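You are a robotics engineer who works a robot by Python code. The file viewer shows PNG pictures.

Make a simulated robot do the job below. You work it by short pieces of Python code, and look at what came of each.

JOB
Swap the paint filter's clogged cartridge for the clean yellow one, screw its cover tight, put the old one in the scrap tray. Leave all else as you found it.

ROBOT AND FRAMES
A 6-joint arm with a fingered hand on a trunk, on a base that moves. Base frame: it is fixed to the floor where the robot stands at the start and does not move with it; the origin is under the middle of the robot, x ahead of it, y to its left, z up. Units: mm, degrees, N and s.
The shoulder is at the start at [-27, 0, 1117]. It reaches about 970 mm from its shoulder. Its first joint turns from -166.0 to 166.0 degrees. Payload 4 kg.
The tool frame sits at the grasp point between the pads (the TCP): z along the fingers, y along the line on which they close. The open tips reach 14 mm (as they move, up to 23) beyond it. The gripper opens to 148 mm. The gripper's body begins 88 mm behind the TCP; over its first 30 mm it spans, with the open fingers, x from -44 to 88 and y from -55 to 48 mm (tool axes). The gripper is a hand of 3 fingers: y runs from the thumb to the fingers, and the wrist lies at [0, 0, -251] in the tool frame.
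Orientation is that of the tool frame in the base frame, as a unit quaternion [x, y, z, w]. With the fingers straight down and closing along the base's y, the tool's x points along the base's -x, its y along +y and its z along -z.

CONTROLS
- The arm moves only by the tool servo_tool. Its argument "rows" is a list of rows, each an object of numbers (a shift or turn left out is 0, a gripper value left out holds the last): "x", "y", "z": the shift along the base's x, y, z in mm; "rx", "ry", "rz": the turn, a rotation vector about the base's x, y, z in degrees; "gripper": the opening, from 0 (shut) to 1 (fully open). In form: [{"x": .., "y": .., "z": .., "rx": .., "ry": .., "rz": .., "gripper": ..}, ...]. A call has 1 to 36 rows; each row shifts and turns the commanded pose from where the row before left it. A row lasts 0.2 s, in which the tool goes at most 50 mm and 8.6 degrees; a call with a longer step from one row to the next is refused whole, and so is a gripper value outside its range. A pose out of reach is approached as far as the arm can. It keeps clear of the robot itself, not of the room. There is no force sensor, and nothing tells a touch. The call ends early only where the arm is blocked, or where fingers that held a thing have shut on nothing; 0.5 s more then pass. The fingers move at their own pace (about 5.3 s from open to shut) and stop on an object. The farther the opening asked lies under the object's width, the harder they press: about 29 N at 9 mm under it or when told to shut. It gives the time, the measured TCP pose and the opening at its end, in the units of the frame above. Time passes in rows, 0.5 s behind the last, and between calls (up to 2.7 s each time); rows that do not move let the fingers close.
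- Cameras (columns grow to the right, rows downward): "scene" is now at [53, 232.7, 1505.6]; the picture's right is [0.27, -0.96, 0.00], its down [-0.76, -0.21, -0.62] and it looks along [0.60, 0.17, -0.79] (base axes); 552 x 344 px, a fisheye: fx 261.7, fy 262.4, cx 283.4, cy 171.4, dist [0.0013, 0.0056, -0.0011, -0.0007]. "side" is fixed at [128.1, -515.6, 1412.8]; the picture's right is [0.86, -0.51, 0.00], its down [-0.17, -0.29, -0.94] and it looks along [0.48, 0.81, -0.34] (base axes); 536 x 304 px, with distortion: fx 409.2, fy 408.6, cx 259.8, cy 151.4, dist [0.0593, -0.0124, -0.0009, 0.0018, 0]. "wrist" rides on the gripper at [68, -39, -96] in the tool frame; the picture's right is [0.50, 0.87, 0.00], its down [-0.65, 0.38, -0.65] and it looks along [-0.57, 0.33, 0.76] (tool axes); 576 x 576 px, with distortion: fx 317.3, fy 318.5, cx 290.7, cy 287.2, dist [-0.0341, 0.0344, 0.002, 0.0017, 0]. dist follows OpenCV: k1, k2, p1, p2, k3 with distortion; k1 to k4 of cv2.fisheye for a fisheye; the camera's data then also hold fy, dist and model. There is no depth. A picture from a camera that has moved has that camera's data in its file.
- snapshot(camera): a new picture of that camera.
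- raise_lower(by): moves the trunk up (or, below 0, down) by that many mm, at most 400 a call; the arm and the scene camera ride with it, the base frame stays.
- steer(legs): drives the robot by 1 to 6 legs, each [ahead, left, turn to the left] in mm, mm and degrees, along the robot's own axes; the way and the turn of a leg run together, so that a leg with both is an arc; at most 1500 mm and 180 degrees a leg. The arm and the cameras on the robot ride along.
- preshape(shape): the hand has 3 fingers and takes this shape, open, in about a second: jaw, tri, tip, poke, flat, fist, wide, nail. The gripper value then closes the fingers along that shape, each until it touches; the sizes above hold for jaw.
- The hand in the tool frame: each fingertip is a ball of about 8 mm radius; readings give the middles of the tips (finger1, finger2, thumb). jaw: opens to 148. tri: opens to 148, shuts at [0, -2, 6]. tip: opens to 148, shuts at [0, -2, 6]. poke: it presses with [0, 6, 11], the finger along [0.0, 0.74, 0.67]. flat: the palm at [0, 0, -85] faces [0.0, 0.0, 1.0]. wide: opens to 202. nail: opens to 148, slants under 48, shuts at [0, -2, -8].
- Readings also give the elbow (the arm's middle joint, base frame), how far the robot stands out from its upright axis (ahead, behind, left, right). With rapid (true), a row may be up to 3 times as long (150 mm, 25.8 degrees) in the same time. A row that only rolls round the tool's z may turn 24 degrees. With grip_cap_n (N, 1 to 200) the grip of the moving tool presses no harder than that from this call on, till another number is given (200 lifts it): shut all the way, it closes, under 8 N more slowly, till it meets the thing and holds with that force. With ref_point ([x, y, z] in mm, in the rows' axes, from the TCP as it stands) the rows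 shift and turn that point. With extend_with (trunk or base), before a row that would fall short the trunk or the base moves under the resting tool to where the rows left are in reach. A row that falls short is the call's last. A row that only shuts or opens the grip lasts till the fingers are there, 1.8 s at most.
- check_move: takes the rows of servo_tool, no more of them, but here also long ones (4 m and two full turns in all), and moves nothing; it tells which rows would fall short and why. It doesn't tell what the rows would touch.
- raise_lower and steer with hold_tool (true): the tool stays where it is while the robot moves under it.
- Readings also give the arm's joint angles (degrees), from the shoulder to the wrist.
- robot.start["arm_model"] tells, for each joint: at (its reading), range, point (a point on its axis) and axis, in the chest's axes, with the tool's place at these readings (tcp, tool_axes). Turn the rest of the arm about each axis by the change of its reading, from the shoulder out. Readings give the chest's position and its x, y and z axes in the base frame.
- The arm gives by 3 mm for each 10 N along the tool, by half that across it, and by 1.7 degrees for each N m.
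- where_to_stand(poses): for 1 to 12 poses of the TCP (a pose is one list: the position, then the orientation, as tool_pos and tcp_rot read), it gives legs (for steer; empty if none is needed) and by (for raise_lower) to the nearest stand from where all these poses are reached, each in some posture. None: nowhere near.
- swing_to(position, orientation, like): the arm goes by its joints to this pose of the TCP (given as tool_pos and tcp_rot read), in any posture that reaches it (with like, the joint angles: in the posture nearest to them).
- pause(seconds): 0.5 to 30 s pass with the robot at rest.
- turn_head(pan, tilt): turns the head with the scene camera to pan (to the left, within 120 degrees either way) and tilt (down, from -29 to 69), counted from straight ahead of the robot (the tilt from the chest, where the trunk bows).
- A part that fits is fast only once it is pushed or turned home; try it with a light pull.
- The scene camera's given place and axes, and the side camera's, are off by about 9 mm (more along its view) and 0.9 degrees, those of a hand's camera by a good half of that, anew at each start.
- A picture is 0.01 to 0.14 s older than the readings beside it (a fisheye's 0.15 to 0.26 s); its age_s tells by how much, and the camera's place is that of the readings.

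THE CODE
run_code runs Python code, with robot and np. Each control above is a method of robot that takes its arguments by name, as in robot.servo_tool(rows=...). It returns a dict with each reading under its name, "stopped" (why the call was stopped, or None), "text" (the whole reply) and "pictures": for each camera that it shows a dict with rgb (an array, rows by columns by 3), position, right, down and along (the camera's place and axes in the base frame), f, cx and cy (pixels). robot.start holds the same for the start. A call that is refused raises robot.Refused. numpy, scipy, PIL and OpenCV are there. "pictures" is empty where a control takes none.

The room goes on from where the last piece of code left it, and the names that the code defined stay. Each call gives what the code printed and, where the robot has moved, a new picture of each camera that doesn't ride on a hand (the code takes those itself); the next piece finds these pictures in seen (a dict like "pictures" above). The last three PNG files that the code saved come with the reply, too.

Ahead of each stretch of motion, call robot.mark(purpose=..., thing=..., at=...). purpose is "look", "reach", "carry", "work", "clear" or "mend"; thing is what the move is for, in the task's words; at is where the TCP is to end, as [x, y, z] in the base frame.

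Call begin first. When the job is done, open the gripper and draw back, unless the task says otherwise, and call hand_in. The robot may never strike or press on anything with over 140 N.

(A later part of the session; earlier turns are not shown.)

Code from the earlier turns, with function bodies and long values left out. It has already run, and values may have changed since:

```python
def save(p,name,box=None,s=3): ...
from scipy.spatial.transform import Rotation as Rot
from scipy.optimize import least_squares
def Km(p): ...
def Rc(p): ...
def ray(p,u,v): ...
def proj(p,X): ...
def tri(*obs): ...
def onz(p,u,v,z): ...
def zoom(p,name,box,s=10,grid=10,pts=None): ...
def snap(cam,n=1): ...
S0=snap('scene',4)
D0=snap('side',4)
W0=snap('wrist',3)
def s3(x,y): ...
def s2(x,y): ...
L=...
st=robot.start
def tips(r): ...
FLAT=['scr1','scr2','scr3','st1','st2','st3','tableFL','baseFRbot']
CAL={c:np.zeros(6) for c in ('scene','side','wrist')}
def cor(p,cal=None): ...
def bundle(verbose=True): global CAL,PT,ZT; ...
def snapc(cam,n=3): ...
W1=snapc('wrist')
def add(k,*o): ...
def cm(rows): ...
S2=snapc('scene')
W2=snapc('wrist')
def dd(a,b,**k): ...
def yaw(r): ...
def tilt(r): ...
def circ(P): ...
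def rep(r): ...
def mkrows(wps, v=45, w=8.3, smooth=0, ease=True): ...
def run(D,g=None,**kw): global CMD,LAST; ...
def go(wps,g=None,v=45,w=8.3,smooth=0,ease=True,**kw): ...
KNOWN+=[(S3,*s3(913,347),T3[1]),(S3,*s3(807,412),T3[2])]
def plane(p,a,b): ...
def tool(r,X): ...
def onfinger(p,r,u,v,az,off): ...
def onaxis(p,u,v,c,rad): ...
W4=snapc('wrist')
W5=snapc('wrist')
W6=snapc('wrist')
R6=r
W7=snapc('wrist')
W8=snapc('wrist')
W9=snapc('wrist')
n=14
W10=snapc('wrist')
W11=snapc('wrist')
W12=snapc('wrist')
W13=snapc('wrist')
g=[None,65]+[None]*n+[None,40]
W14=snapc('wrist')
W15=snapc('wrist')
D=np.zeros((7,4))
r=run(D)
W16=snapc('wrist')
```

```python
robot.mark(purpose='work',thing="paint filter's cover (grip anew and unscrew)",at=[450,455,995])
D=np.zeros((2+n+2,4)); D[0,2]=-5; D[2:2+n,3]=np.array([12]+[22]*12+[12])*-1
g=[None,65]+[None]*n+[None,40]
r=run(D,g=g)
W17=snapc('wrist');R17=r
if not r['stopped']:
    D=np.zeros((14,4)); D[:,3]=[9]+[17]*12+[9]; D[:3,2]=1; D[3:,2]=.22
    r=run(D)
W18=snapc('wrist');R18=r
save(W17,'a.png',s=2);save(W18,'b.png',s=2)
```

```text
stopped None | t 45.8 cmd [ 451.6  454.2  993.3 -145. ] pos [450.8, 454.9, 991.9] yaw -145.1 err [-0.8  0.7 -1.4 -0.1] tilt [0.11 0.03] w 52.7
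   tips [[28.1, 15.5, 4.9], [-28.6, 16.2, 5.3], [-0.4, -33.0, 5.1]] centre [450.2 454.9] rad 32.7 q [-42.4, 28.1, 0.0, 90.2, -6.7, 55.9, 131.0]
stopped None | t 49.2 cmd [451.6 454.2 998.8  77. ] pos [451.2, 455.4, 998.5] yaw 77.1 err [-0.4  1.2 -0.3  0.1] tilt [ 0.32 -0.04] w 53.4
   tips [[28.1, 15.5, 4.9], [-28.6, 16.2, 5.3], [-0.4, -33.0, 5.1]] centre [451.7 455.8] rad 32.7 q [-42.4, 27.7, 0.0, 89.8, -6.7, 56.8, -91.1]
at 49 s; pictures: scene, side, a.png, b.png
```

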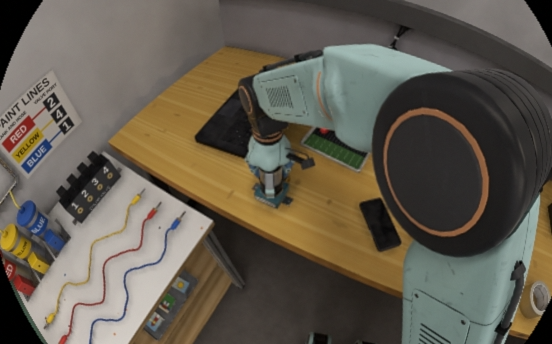

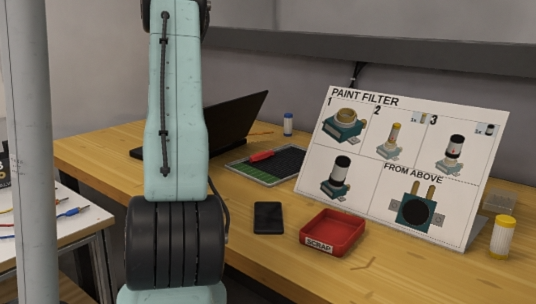

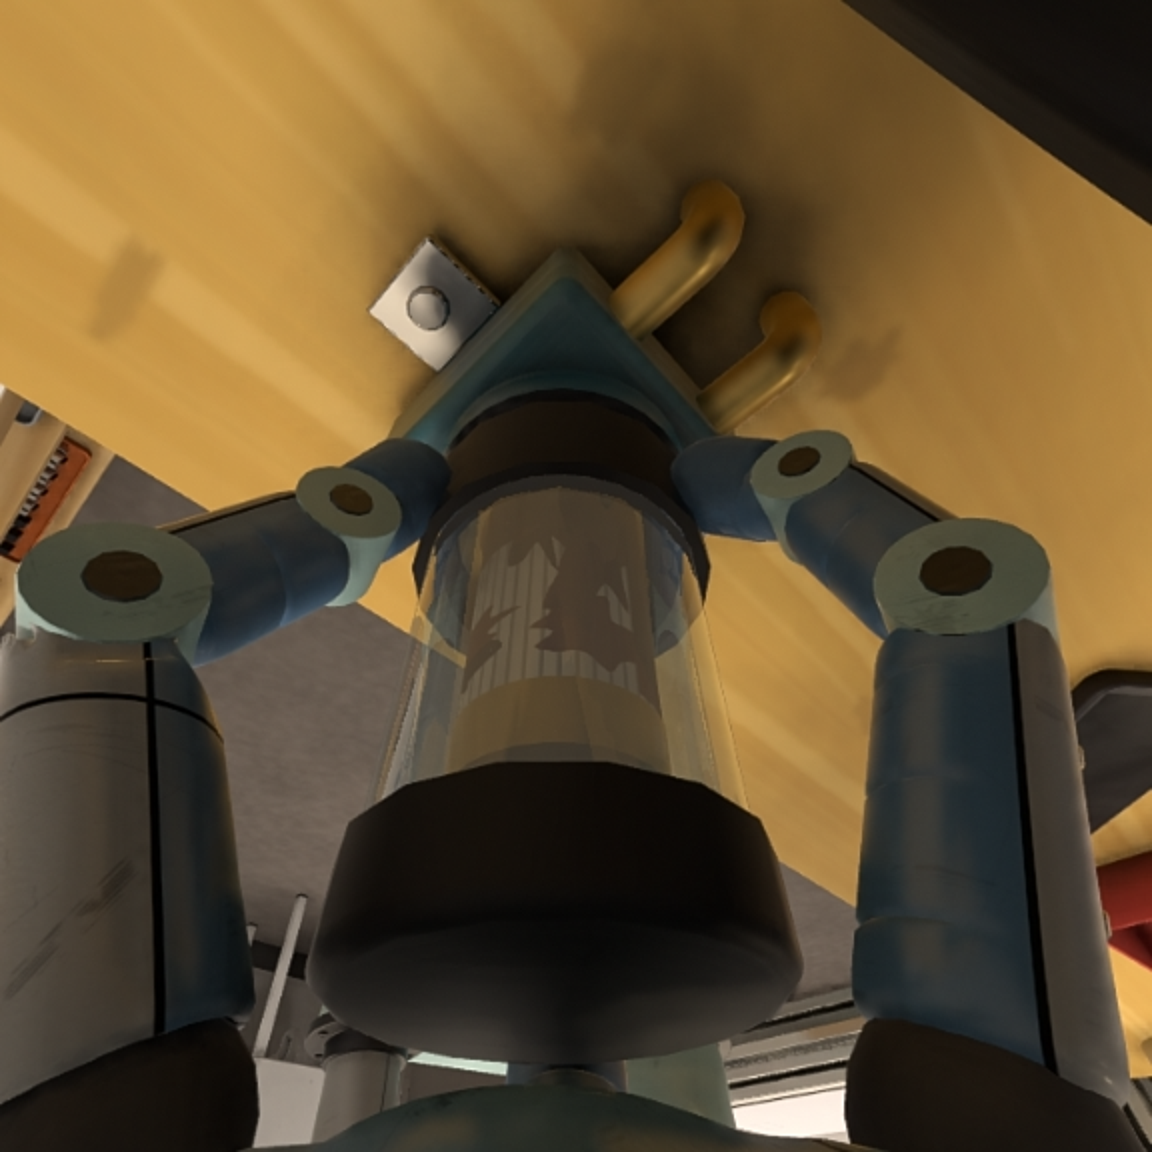

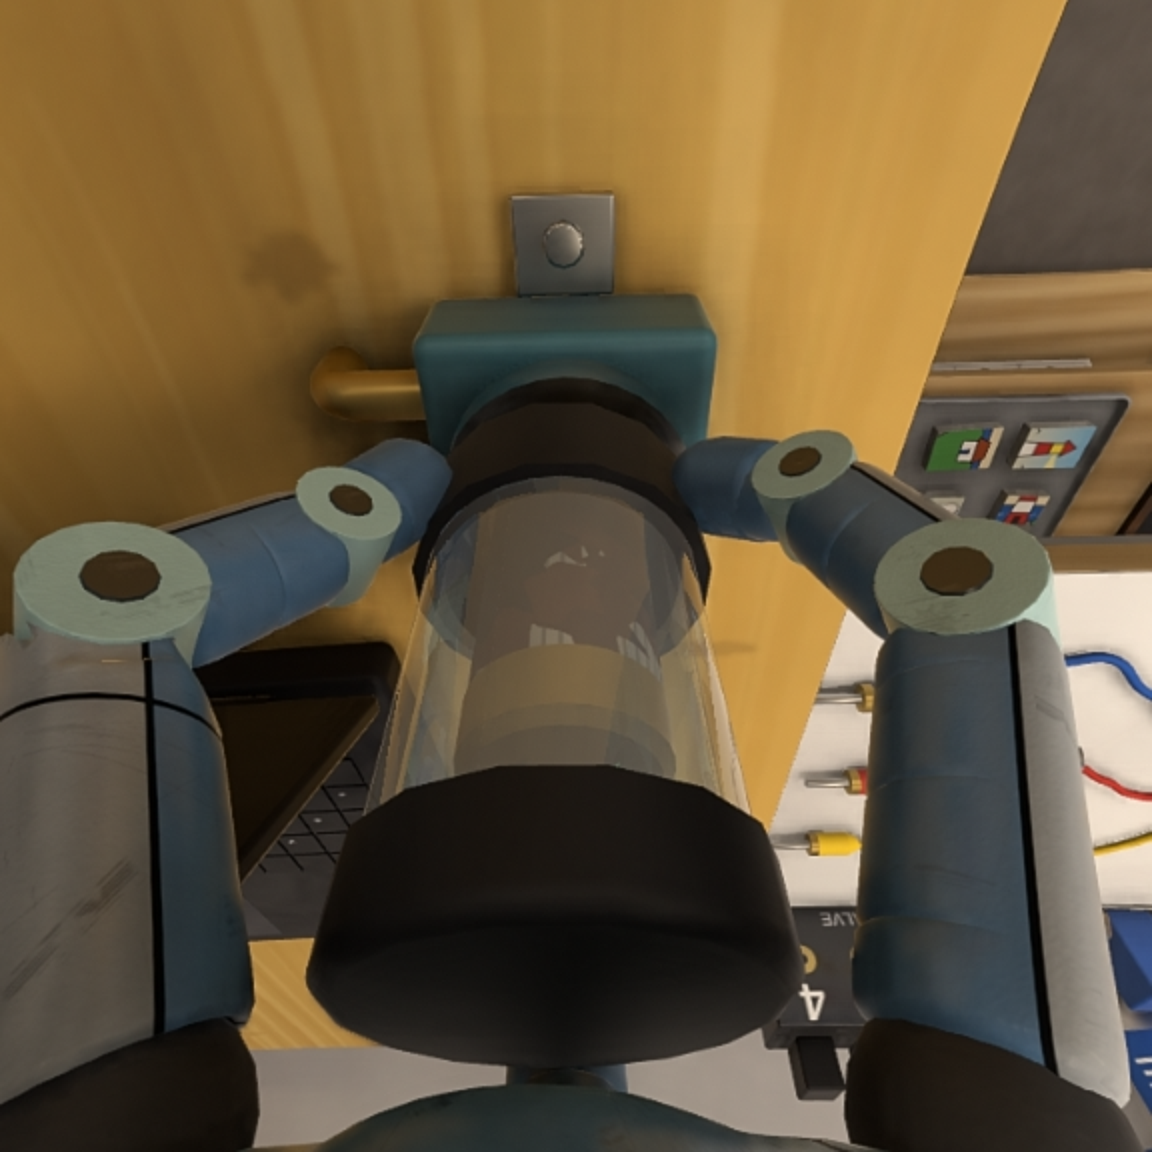

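```python
for p,b,t1,t2 in [(W5,(422,323),(363,328),(419,253)),(W6,(424,324),(365,329),(421,254)),(W7,(614,260),(572,197),(678,223)),(W10,(427,311),(367,313),(427,240)),(W11,(709,319),(712,249),(768,324)),(W14,(428,310),(369,313),(427,241))]:
    add('boltL',(p,*s2(*b))); add('tabL1',(p,*s2(*t1))); add('tabL2',(p,*s2(*t2)))
for p,b,t1,t2 in [(W8,(731,362),(780,382),(751,299)),(W9,(735,370),(783,391),(757,309)),(W12,(474,273),(498,203),(409,253)),(W13,(731,365),(778,385),(753,305)),(W15,(443,295),(452,226),(385,291)),(W16,(728,363),(775,384),(750,303)),(W18,(563,244),(614,194),(511,197))]:
    add('boltR',(p,*s2(*b))); add('tabR1',(p,*s2(*t1))); add('tabR2',(p,*s2(*t2)))
add('st5',(W5,*s2(124,318)),(W6,*s2(124,317)),(W14,*s2(123,287)))
add('st6',(W18,*s2(289,266)),(W12,*s2(271,400)),(W4,*s2(762,232)),(S2,*s3(894,546)),(S0,260.8,150),(D0,204,185.8),(W2,*s2(898,495))); FLAT.append('st6')
from scipy.sparse import lil_matrix
def bundle2(show=()):
    global CAL,PT,ZT,POFF
    ks=list(L); cams=['scene','side','wrist']
    pics={id(p):p for k in ks for p,u,v in L[k]}; pics.update({id(o[0]):o[0] for o in KNOWN}); ids=list(pics); npi=len(ids)
    obs=[(ids.index(id(p)),j,Rc(p)@ray(p,u,v),p['f']/(1.0 if k.startswith('st') else .5)) for j,k in enumerate(ks) for p,u,v in L[k]]
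    kn=np.array([o[3] for o in KNOWN]); obs+=[(ids.index(id(p)),len(ks)+j,Rc(p)@ray(p,u,v),p['f']/1.2) for j,(p,u,v,X) in enumerate(KNOWN)]
    oi=np.array([o[0] for o in obs]);oj=np.array([o[1] for o in obs]);od=np.array([o[2] for o in obs]);ow=np.array([o[3] for o in obs])
    ci=np.array([cams.index(pics[i]['cam']) for i in ids]); Rs=np.array([Rc(pics[i]) for i in ids]); Ps=np.array([pics[i]['position'] for i in ids])
    sg=np.array([[1.5]*3+[.12]*3,[.01]*6,[.6]*3+[.15]*3])[ci]
    fl=[j for j,k in enumerate(ks) if k in FLAT]
    x0=np.concatenate([CAL[c] for c in cams]+[[929]]+[np.zeros(6*npi)]+[tri(*[(cor(p),u,v) for p,u,v in L[k]])[0] for k in ks])
    def f(x):
        cal=x[:18].reshape(3,6); po=x[19:19+6*npi].reshape(-1,6); X=np.vstack([x[19+6*npi:].reshape(-1,3),kn]); c=cal[ci]+po
        Y=np.einsum('nij,nj->ni',Rs[oi],X[oj]-Ps[oi])-c[oi,:3]; Y=Rot.from_rotvec(np.radians(c[oi,3:])).apply(Y); Y/=np.linalg.norm(Y,axis=1)[:,None]
        return np.r_[(cal/np.outer([1,1,.55],[5,5,8,.55,.55,.55])).ravel(),(po/sg).ravel(),(X[fl,2]-x[18])/.2,((Y-od)*ow[:,None]).ravel()]
    s=least_squares(f,x0,loss='soft_l1',f_scale=2); x=s.x
    CAL={c:x[6*i:6*i+6] for i,c in enumerate(cams)}; ZT=x[18]; o=19+6*npi
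    PT={k:x[o+3*j:o+3+3*j] for j,k in enumerate(ks)}; POFF={i:x[19+6*j:25+6*j] for j,i in enumerate(ids)}
    sd=np.sqrt(np.diag(np.linalg.inv(s.jac.T@s.jac)))
    print({c:v.round(2) for c,v in CAL.items()},sd[12:18].round(2),'ZT',ZT.round(1),sd[18].round(1),'cost',s.cost)
    for j,k in enumerate(ks):
        if k in show: print(k,PT[k].round(1),sd[o+3*j:o+3+3*j].round(1))
bundle2(['covertop','boltL','boltR','tabL1','tabL2','tabR1','tabR2','yellowtop','sheetBR','sheetTR','baseFLtop'])
print('axis',(PT['boltL']+PT['boltR'])/2,sum(PT[k] for k in ['tabL1','tabL2','tabR1','tabR2'])/4)
def toolcam(p,r):
    q=dict(cor(p)); R=Rot.from_quat(r['tcp_rot']).inv()
    q['position']=R.apply(q['position']-np.array(r['tool_pos']))
    for k in ('right','down','along'): q[k]=R.apply(q[k])
    return q
TC=toolcam(W18,R18); print(TC['position'],toolcam(W6,R6)['position'])
def edgez(u,v,rad,c=(0,0)):
    d=ray(TC,*s2(u,v)); o=TC['position']; oo=o[:2]-c; a=d[:2]@d[:2]; b=oo@d[:2]; t=(-b-np.sqrt(b*b-a*(oo@oo-rad**2)))/a; return round(o[2]+t*d[2],1)
print('cover',[edgez(560,v,27.6) for v in (403,466,765,925)],'gasket',edgez(560,378,26.5),'cart',[edgez(560,v,16.7) for v in (646,705)])
def fitcirc(p,pts,rad=None,z=None,z0=0):
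    def f(x):
        zz=x[2] if z is None else z; rr=rad if rad is not None else x[2]
        P=np.array([p['position']+ray(p,u,v)*(zz-p['position'][2])/ray(p,u,v)[2] for u,v in pts]); return np.linalg.norm(P[:,:2]-x[:2],axis=1)-rr
    zz=z0 if z is None else z
    c,rr=circ(np.array([onz(p,u,v,zz) for u,v in pts]))
    s=least_squares(f,[*c,z0 if z is None else rr]); return s.x.round(2),np.abs(s.fun).max().round(2)
print('tray',[onz(cor(W1),*s2(u,v),958) for u,v in [(722,115),(925,141),(833,391),(673,375)]])
print(tri((cor(W1),*s2(728,121)),(cor(D0),341.5,244.8),(cor(S0),410,151)), tri((cor(W1),*s2(829,386)),(cor(D0),325.5,208.3),(cor(S0),370,126)))
```

```text
{'scene': array([ 5.94,  2.66, -5.58,  1.2 ,  0.6 , -0.3 ]), 'side': array([ 0.34,  0.79, -0.35,  0.48, -0.36,  0.1 ]), 'wrist': array([ 3.36, -2.77, -3.61,  0.22, -0.23, -0.5 ])} [0.47 0.88 1.07 0.12 0.12 0.13] ZT 929.0 1.2 cost 61.09925595406533
sheetBR [ 842.6 -117.4  934.9] [1.6 1.1 1.7]
sheetTR [ 985.1  -71.  1194.5] [2.6 1.2 1.6]
covertop [ 450.5  455.3 1059.7] [0.4 0.4 1.3]
boltR [463.7 411.7 935.5] [0.3 0.4 1.4]
yellowtop [ 896.7 -152.4 1012.8] [1.8 1.2 1.7]
boltL [436.1 499.1 936.7] [0.4 0.4 1.5]
tabL1 [422.5 504.3 934.6] [0.5 0.4 1.6]
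tabL2 [443.9 511.3 934.8] [0.4 0.4 1.6]
baseFLtop [409.4 476.2 957.6] [0.6 0.6 2.2]
tabR1 [455.7 399.3 933.8] [0.4 0.4 1.4]
tabR2 [477.  406.4 933.3] [0.4 0.4 1.4]
axis [449.90234605 455.38582784 936.11849652] [449.78166745 455.32175383 934.14027389]
[ 74.62517038 -37.4531352  -94.95987912] [ 73.72624009 -39.71467223 -96.32766195]
cover [np.float64(19.7), np.float64(-3.4), np.float64(-59.7), np.float64(-74.6)] gasket 33.7 cart [np.float64(-33.7), np.float64(-44.0)]
tray [array([620.8, -15.5, 958. ]), array([579.8,  77.8, 958. ]), array([698.2, 133. , 958. ]), array([739.7,  39.9, 958. ])]
(array([622.5,  -7.1, 958.7]), [4.6, 1.4, 3.6]) (array([696.3, 129.5, 956.8]), [1.0, 1.2, 0.5])
at 49 s; pictures: none, as the robot has not moved
```

```python
TC=toolcam(W0,st); print(TC['position'],'cover',[edgez(560,v,27.6) for v in (403,466,765,925)],'cart',[edgez(560,v,16.7) for v in (646,705)])
robot.mark(purpose='carry',thing="paint filter's cover (off, onto the table)",at=[575,385,948])
r=go([[451.2,454.3,1078,77]],v=18)
W19=snapc('wrist');R19=r;S19=snapc('scene')
save(W19,'a.png',s=2);zoom(S19,'b.png',(220,120,320,220),9)
```

```text
[ 74.56433929 -38.86578815 -96.0117776 ] cover [np.float64(19.8), np.float64(-3.6), np.float64(-60.4), np.float64(-75.5)] cart [np.float64(-34.3), np.float64(-44.7)]
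stopped None | t 51.4 cmd [ 451.2  454.3 1078.    77. ] pos [450.0, 454.9, 1076.0] yaw 76.9 err [-1.2  0.6 -2.  -0.1] tilt [ 0.07 -0.09] w 53.6
   tips [[28.1, 15.5, 4.9], [-29.5, 14.8, 4.9], [-0.4, -33.0, 5.1]] centre [450.4 455.3] rad 32.7 q [-43.3, 22.9, 0.0, 84.1, -6.1, 67.2, -91.5]
at 51 s; pictures: scene, side, a.png, b.png
```

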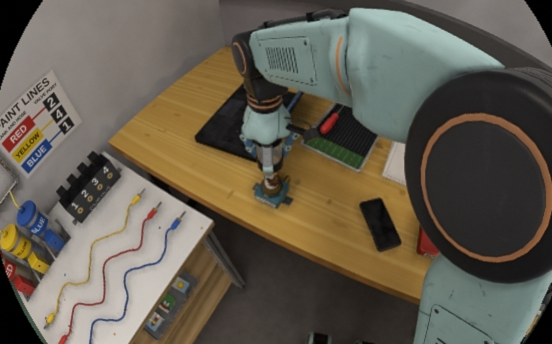

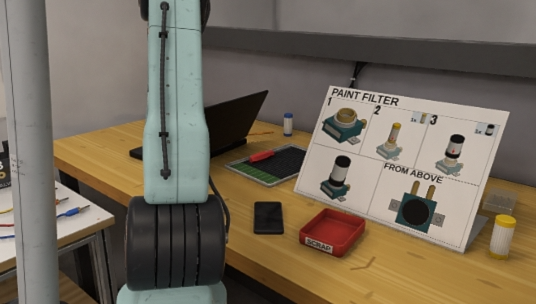

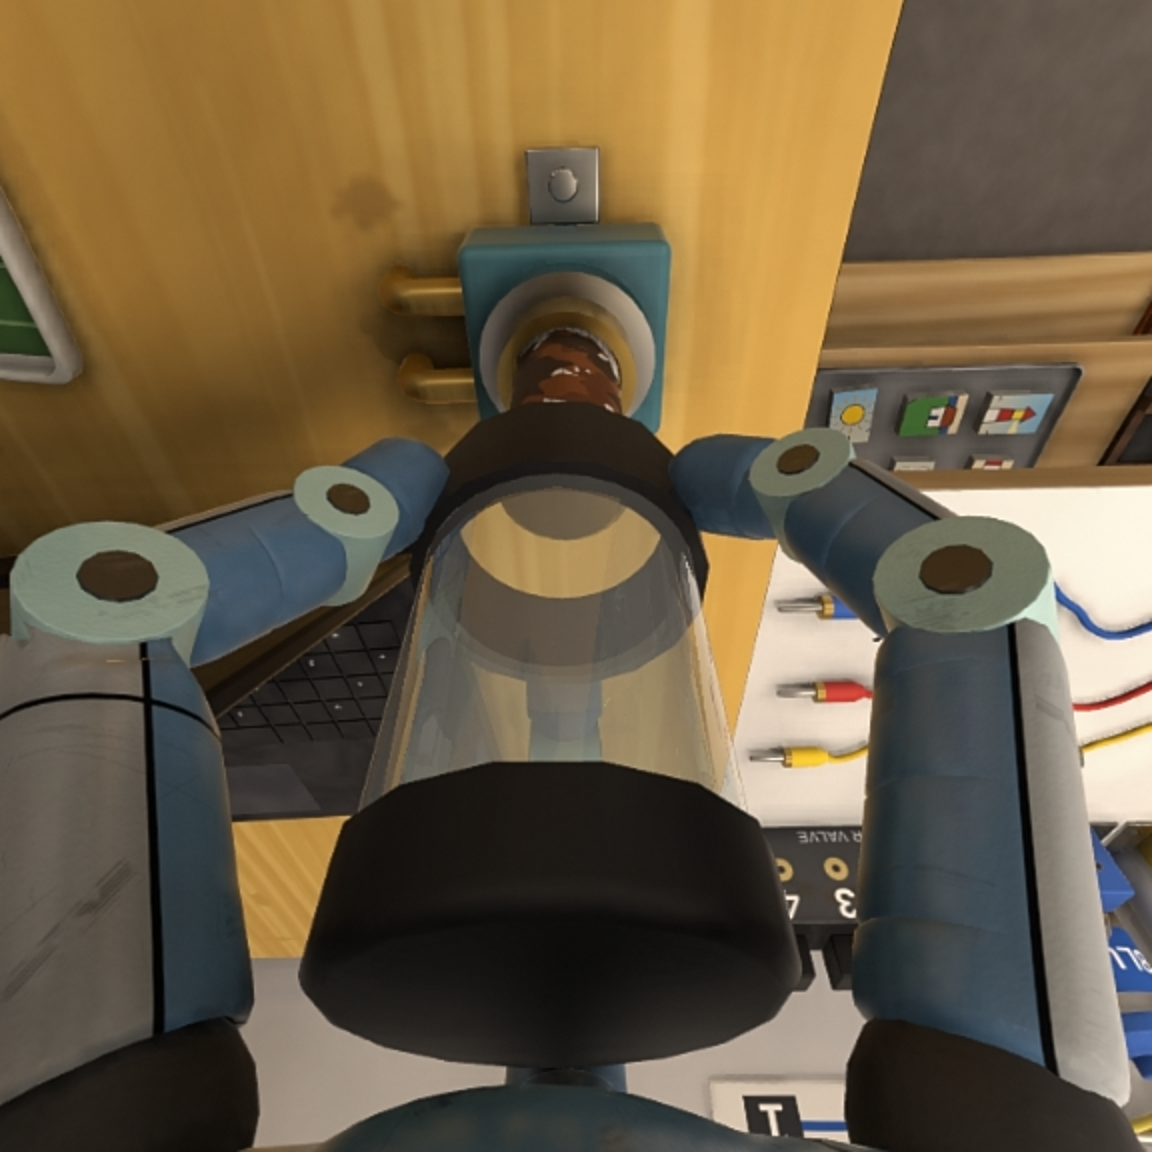

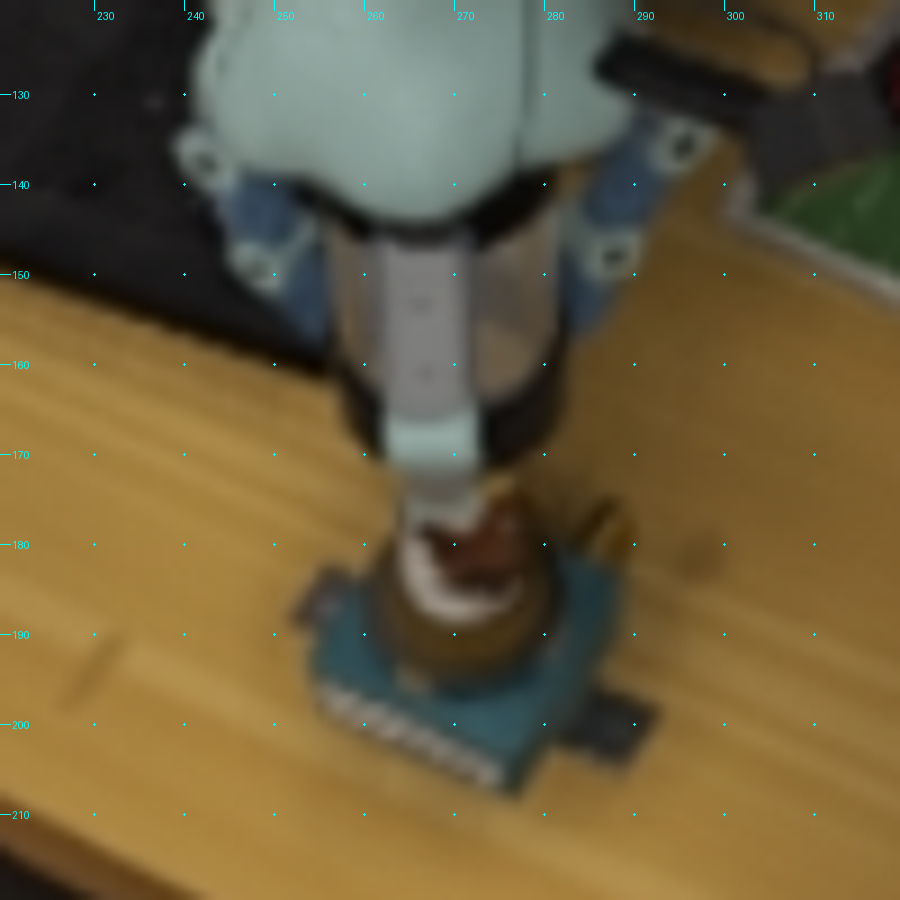

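```python
robot.mark(purpose='carry',thing="paint filter's cover (onto the table)",at=[571,378,948])
D=mkrows([[482,392,1082,77],[555,378,1040,77],[572,378,990,77],[572,378,962,77]],v=36)
D=np.vstack([D,[[0,0,-7,0],[0,0,-4,0],[0,0,-2,0]]])
r=run(D)
W20=snapc('wrist');R20=r;S20=snapc('scene');D20=snapc('side')
save(W20,'a.png',s=2);zoom(S20,'b.png',(240,120,380,220),8);zoom(D20,'c.png',(190,100,280,200),9)
```

```text
stopped None | t 53.9 cmd [572. 378. 949.  77.] pos [570.4, 380.2, 946.2] yaw 76.9 err [-1.6  2.2 -2.8 -0.1] tilt [ 0.07 -0.09] w 53.6
   tips [[28.1, 15.5, 4.9], [-29.5, 14.8, 4.9], [-0.4, -33.0, 5.1]] centre [570.8 380.6] rad 32.7 q [-26.5, 28.6, 0.0, 95.7, -4.9, 48.5, -107.3]
at 54 s; pictures: scene, side, a.png, b.png, c.png
```

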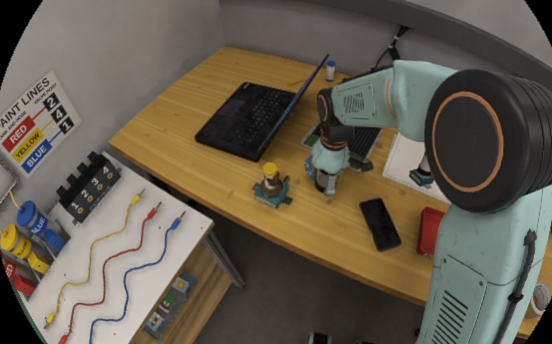

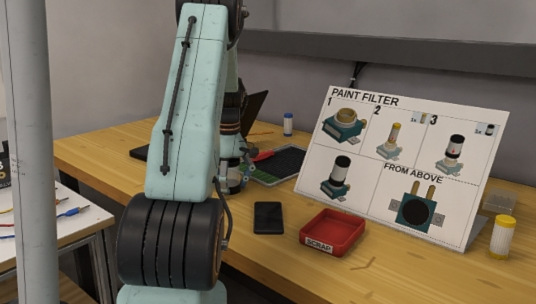

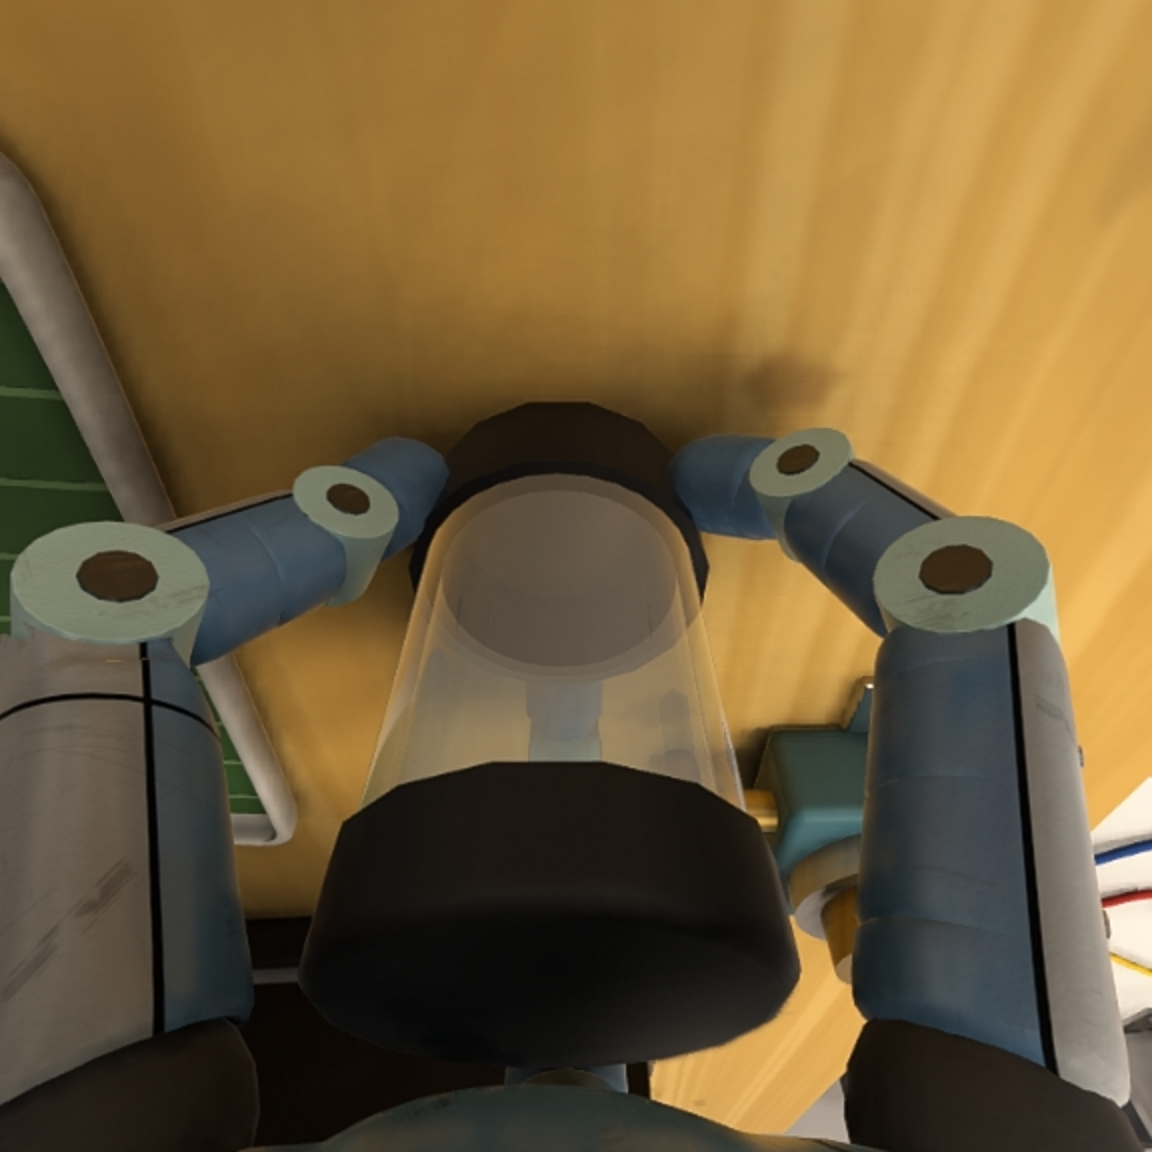

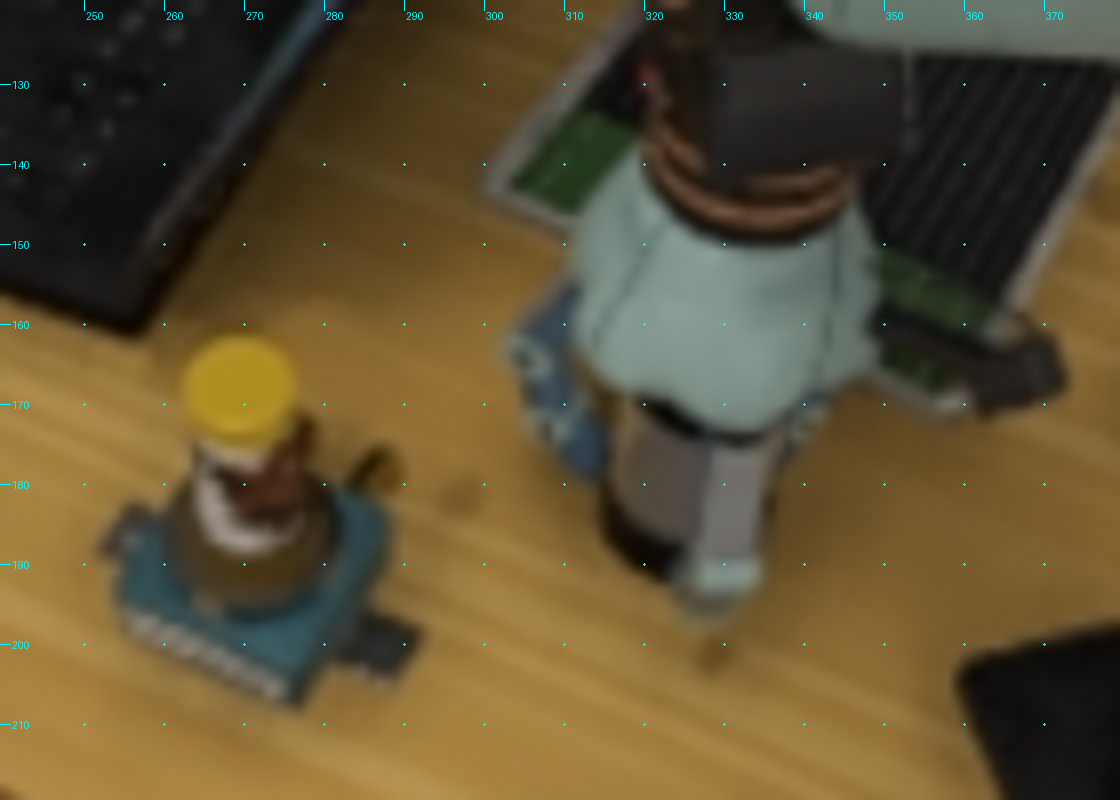

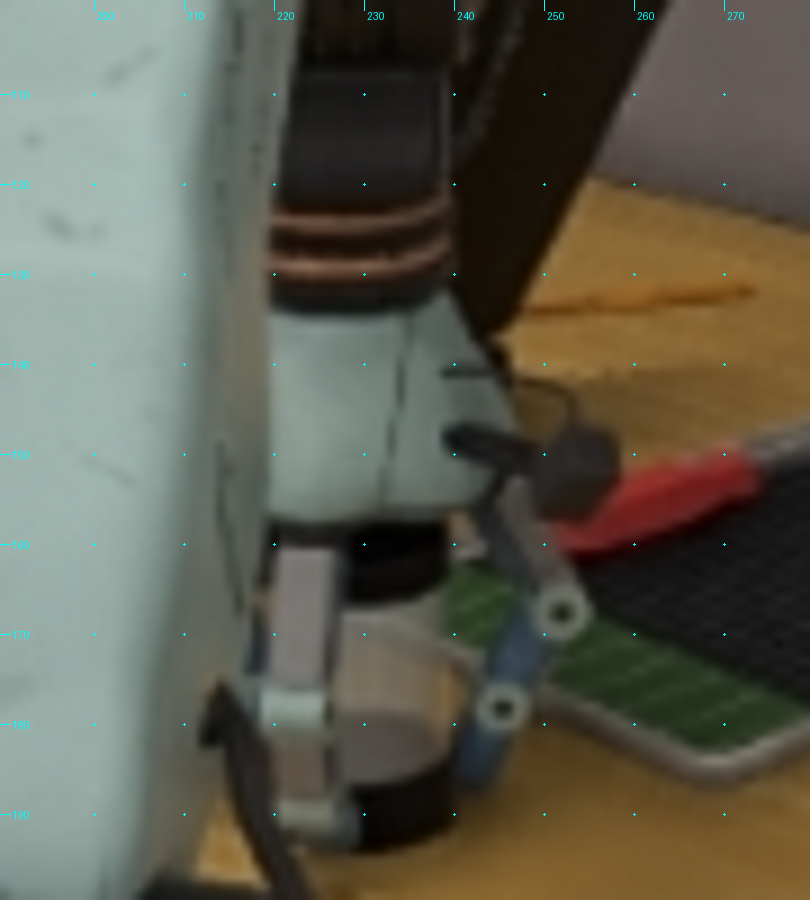

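```python
r=run(np.array([[0,0,-1.8,0],[0,0,-1.7,0]]))
W21=snapc('wrist');R21=r
save(W21,'a.png',s=2)
```

```text
stopped None | t 54.6 cmd [572.  378.  945.5  77. ] pos [571.9, 379.1, 946.9] yaw 76.9 err [-0.1  1.1  1.4 -0.1] tilt [0.25 0.05] w 53.8
   tips [[28.1, 15.1, 5.2], [-29.5, 14.8, 4.9], [-0.6, -33.6, 4.6]] centre [572.8 379.5] rad 32.8 q [-26.5, 28.8, 0.0, 95.6, -4.9, 48.4, -107.3]
at 55 s; pictures: scene, side, a.png
```

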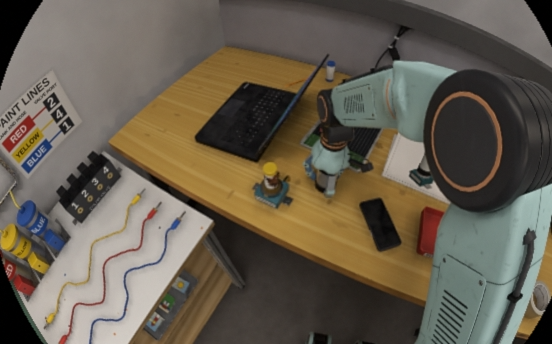

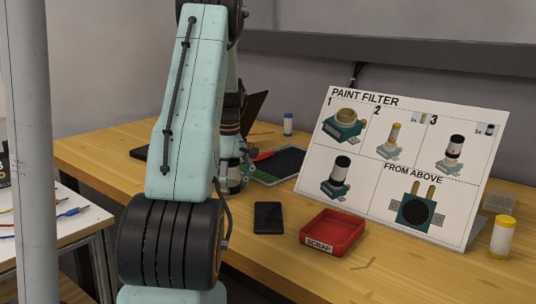

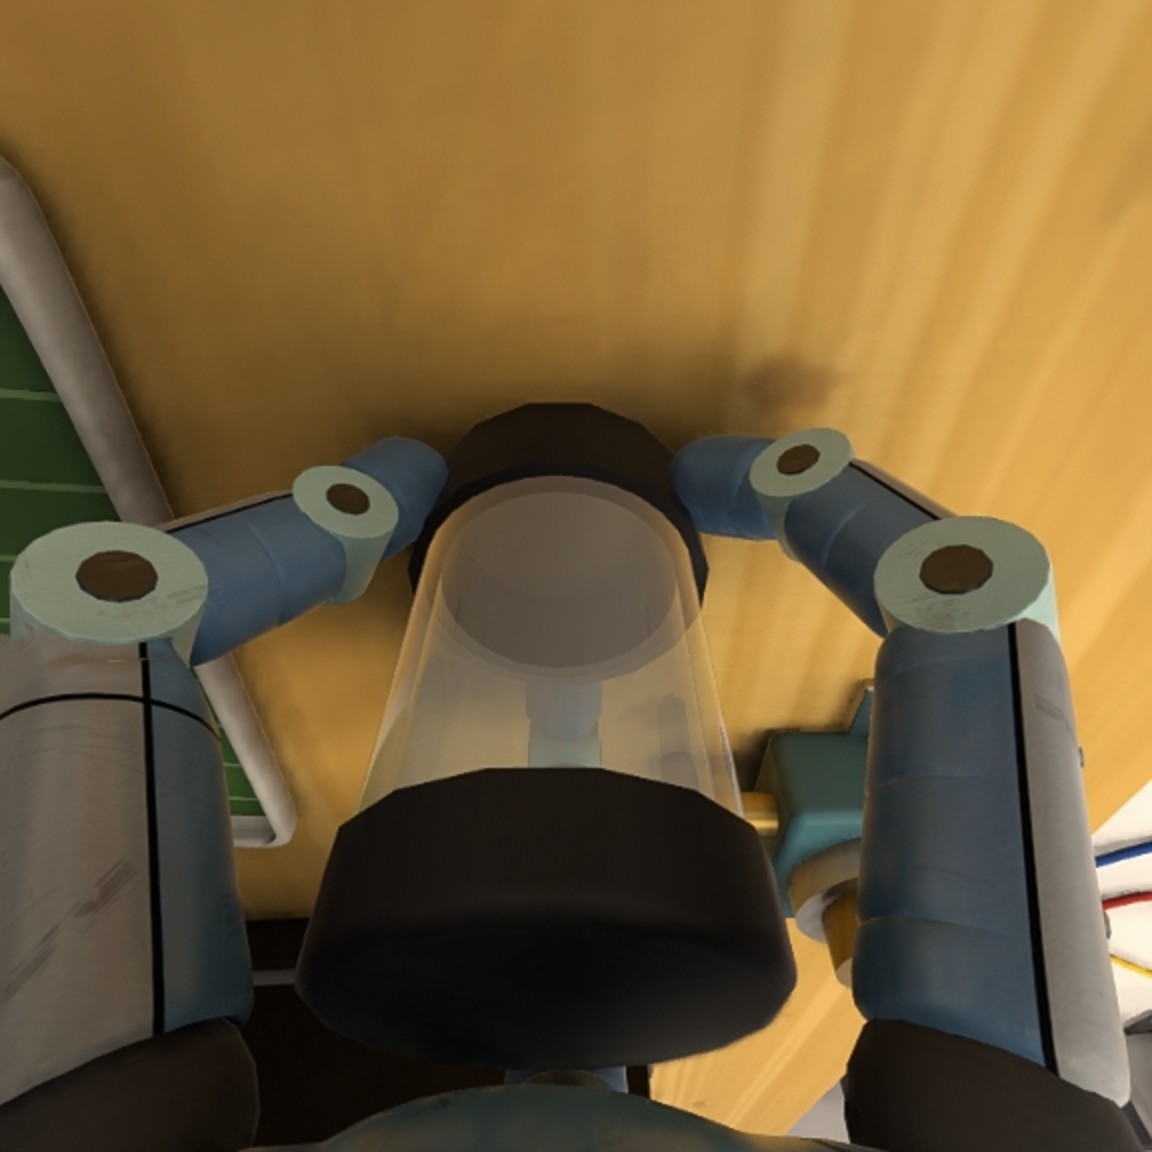

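```python
COVER=np.array([572,378,948.3,77.])
robot.mark(purpose='clear',thing="paint filter's cover",at=[571,379,1050])
D1_=np.array([[0,0,2.5,0],[0,0,0,0]])
D2_=mkrows([[572,378,1047.5,77]],v=30)
r=run(np.vstack([D1_,D2_]),g=[None,72]+[None]*len(D2_))
W22=snapc('wrist');R22=r
robot.mark(purpose='reach',thing="clogged cartridge",at=[450,455,1021])
r=go([[545,378,1068,77],[482,392,1076,77],[451.4,454.3,1074,77],[451.4,454.3,1066,77]],g=56,v=32)
W23=snapc('wrist');R23=r;S23=snapc('scene')
save(W22,'a.png',s=2);save(W23,'b.png',s=2)
```

```text
stopped None | t 57.2 cmd [ 572.  378. 1050.   77.] pos [571.0, 377.6, 1048.0] yaw 76.9 err [-1.  -0.4 -2.  -0.1] tilt [0.09 0.07] w 72.0
   tips [[38.1, 21.9, 5.5], [-37.3, 21.9, 5.9], [0.5, -44.1, 6.0]] centre [571.2 377.1] rad 43.8 q [-27.2, 21.0, 0.0, 90.0, -4.2, 61.8, -107.8]
stopped None | t 59.0 cmd [ 451.4  454.3 1066.    77. ] pos [449.5, 454.6, 1064.6] yaw 76.9 err [-1.9  0.3 -1.4 -0.1] tilt [ 0.16 -0.02] w 55.0
   tips [[30.4, 17.5, 5.9], [-31.3, 18.2, 6.7], [-0.3, -36.1, 7.4]] centre [450.  455.2] rad 35.8 q [-43.2, 23.6, 0.0, 84.9, -6.2, 65.8, -91.3]
at 59 s; pictures: scene, side, a.png, b.png
```

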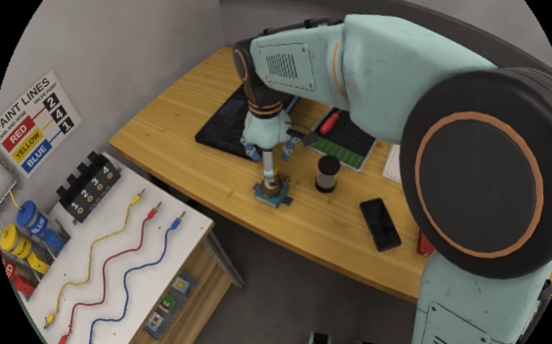

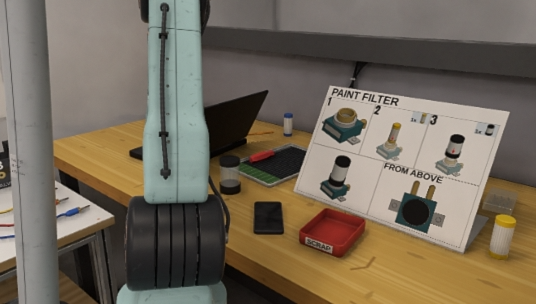

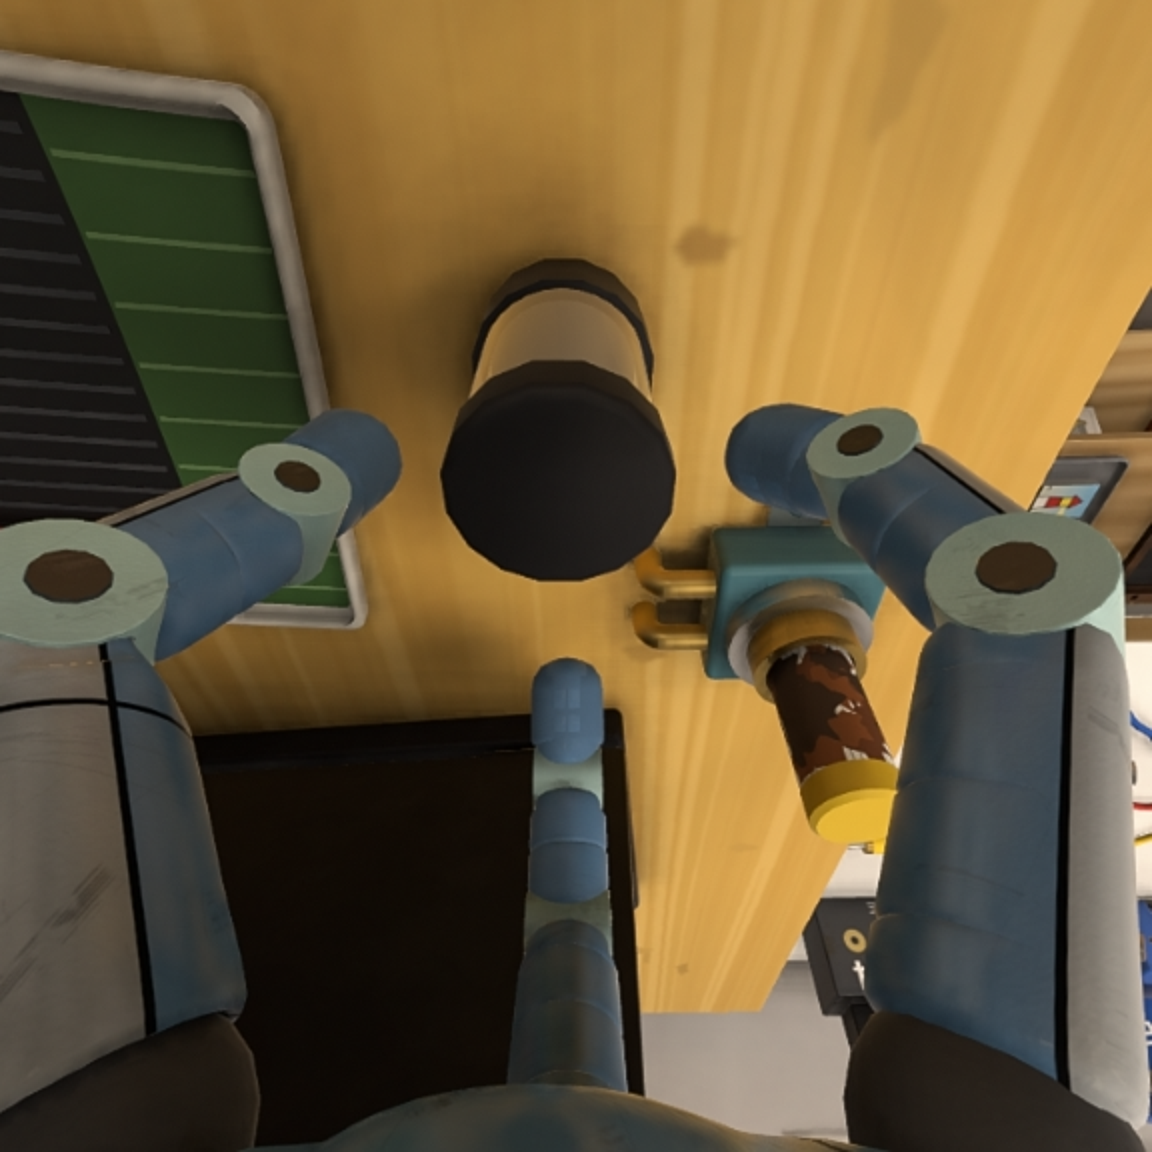

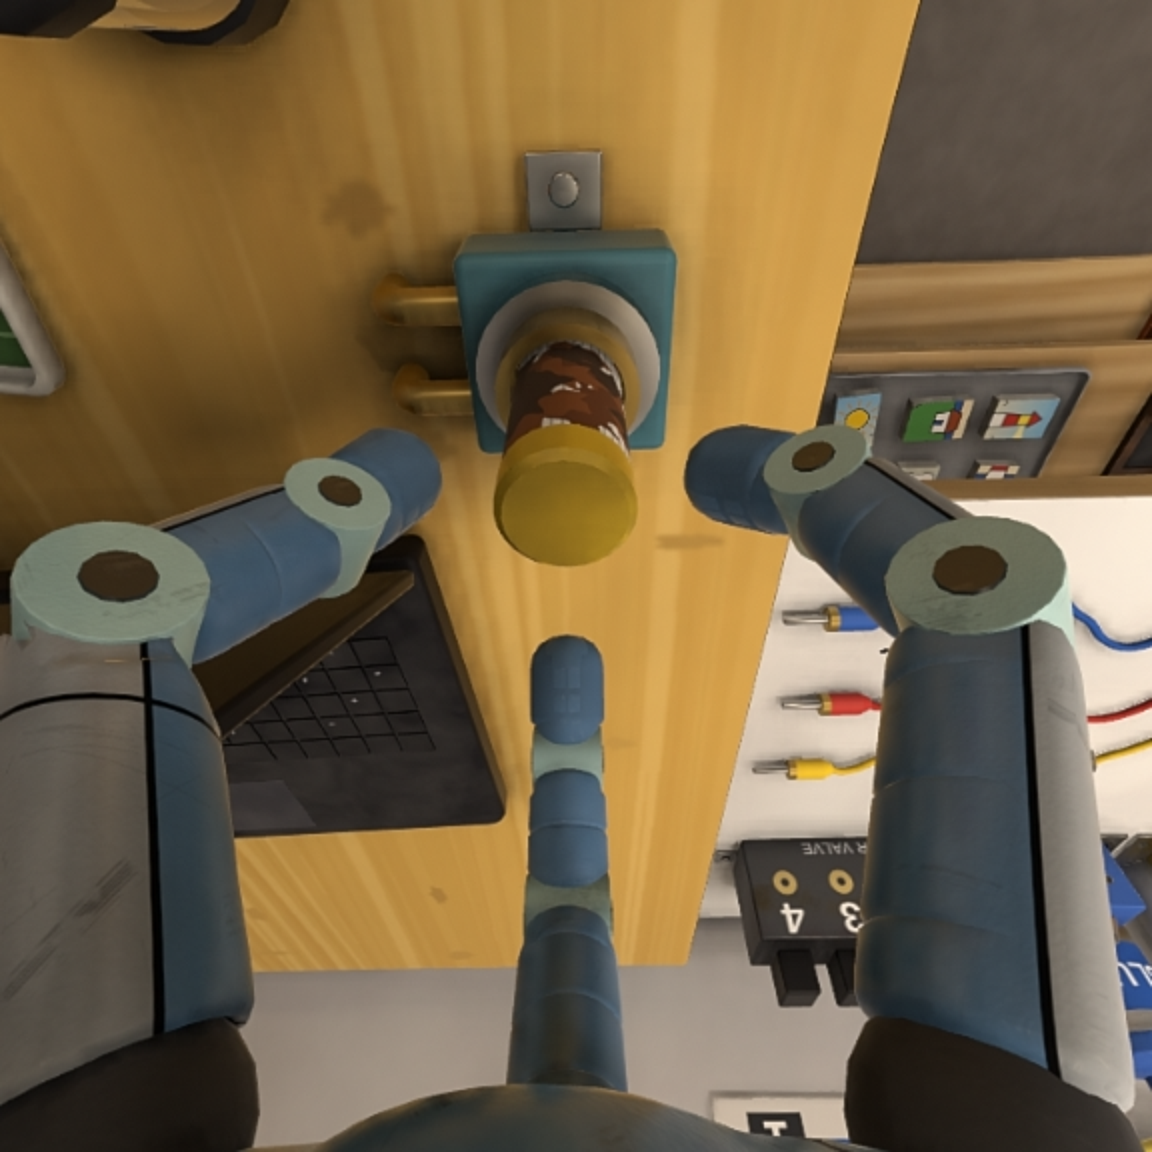

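```python
r=go([[451.4,454.4,1023,77]],g=46,v=18)
W24=snapc('wrist');R24=r
r=run(np.zeros((2,4)),g=18)
W25=snapc('wrist');R25=r
robot.mark(purpose='work',thing="clogged cartridge (pull out)",at=[450,455,1060])
r=go([[451.4,454.4,1035,77]],v=4)
W26=snapc('wrist');R26=r
save(W24,'a.png',s=2);save(W25,'b.png',s=2);save(W26,'c.png',s=2)
```

```text
stopped None | t 60.3 cmd [ 451.4  454.4 1023.    77. ] pos [450.8, 455.2, 1022.7] yaw 76.9 err [-0.6  0.8 -0.3 -0.1] tilt [ 0.07 -0.09] w 44.9
   tips [[28.7, 15.6, 6.6], [-27.1, 15.8, 6.3], [0.3, -31.1, 5.8]] centre [450.  454.6] rad 31.7 q [-42.7, 26.0, 0.0, 88.3, -6.4, 59.8, -91.2]
stopped None | t 61.3 cmd [ 451.4  454.4 1023.    77. ] pos [450.8, 455.2, 1022.7] yaw 76.9 err [-0.6  0.8 -0.3 -0.1] tilt [0.09 0.07] w 28.8
   tips [[18.2, 11.0, 5.1], [-18.3, 10.1, 4.7], [0.1, -19.5, 5.2]] centre [449.7 455.3] rad 20.6 q [-42.7, 26.0, 0.0, 88.4, -6.4, 59.8, -91.2]
stopped None | t 62.4 cmd [ 451.4  454.4 1035.    77. ] pos [450.6, 455.6, 1032.7] yaw 76.9 err [-0.8  1.2 -2.3 -0.1] tilt [ 0.07 -0.09] w 29.2
   tips [[18.2, 11.0, 5.1], [-18.5, 11.0, 5.0], [1.2, -18.8, 4.2]] centre [449.  456.1] rad 20.6 q [-42.8, 25.3, 0.0, 87.5, -6.3, 61.3, -91.3]
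at 62 s; pictures: scene, side, a.png, b.png, c.png
```

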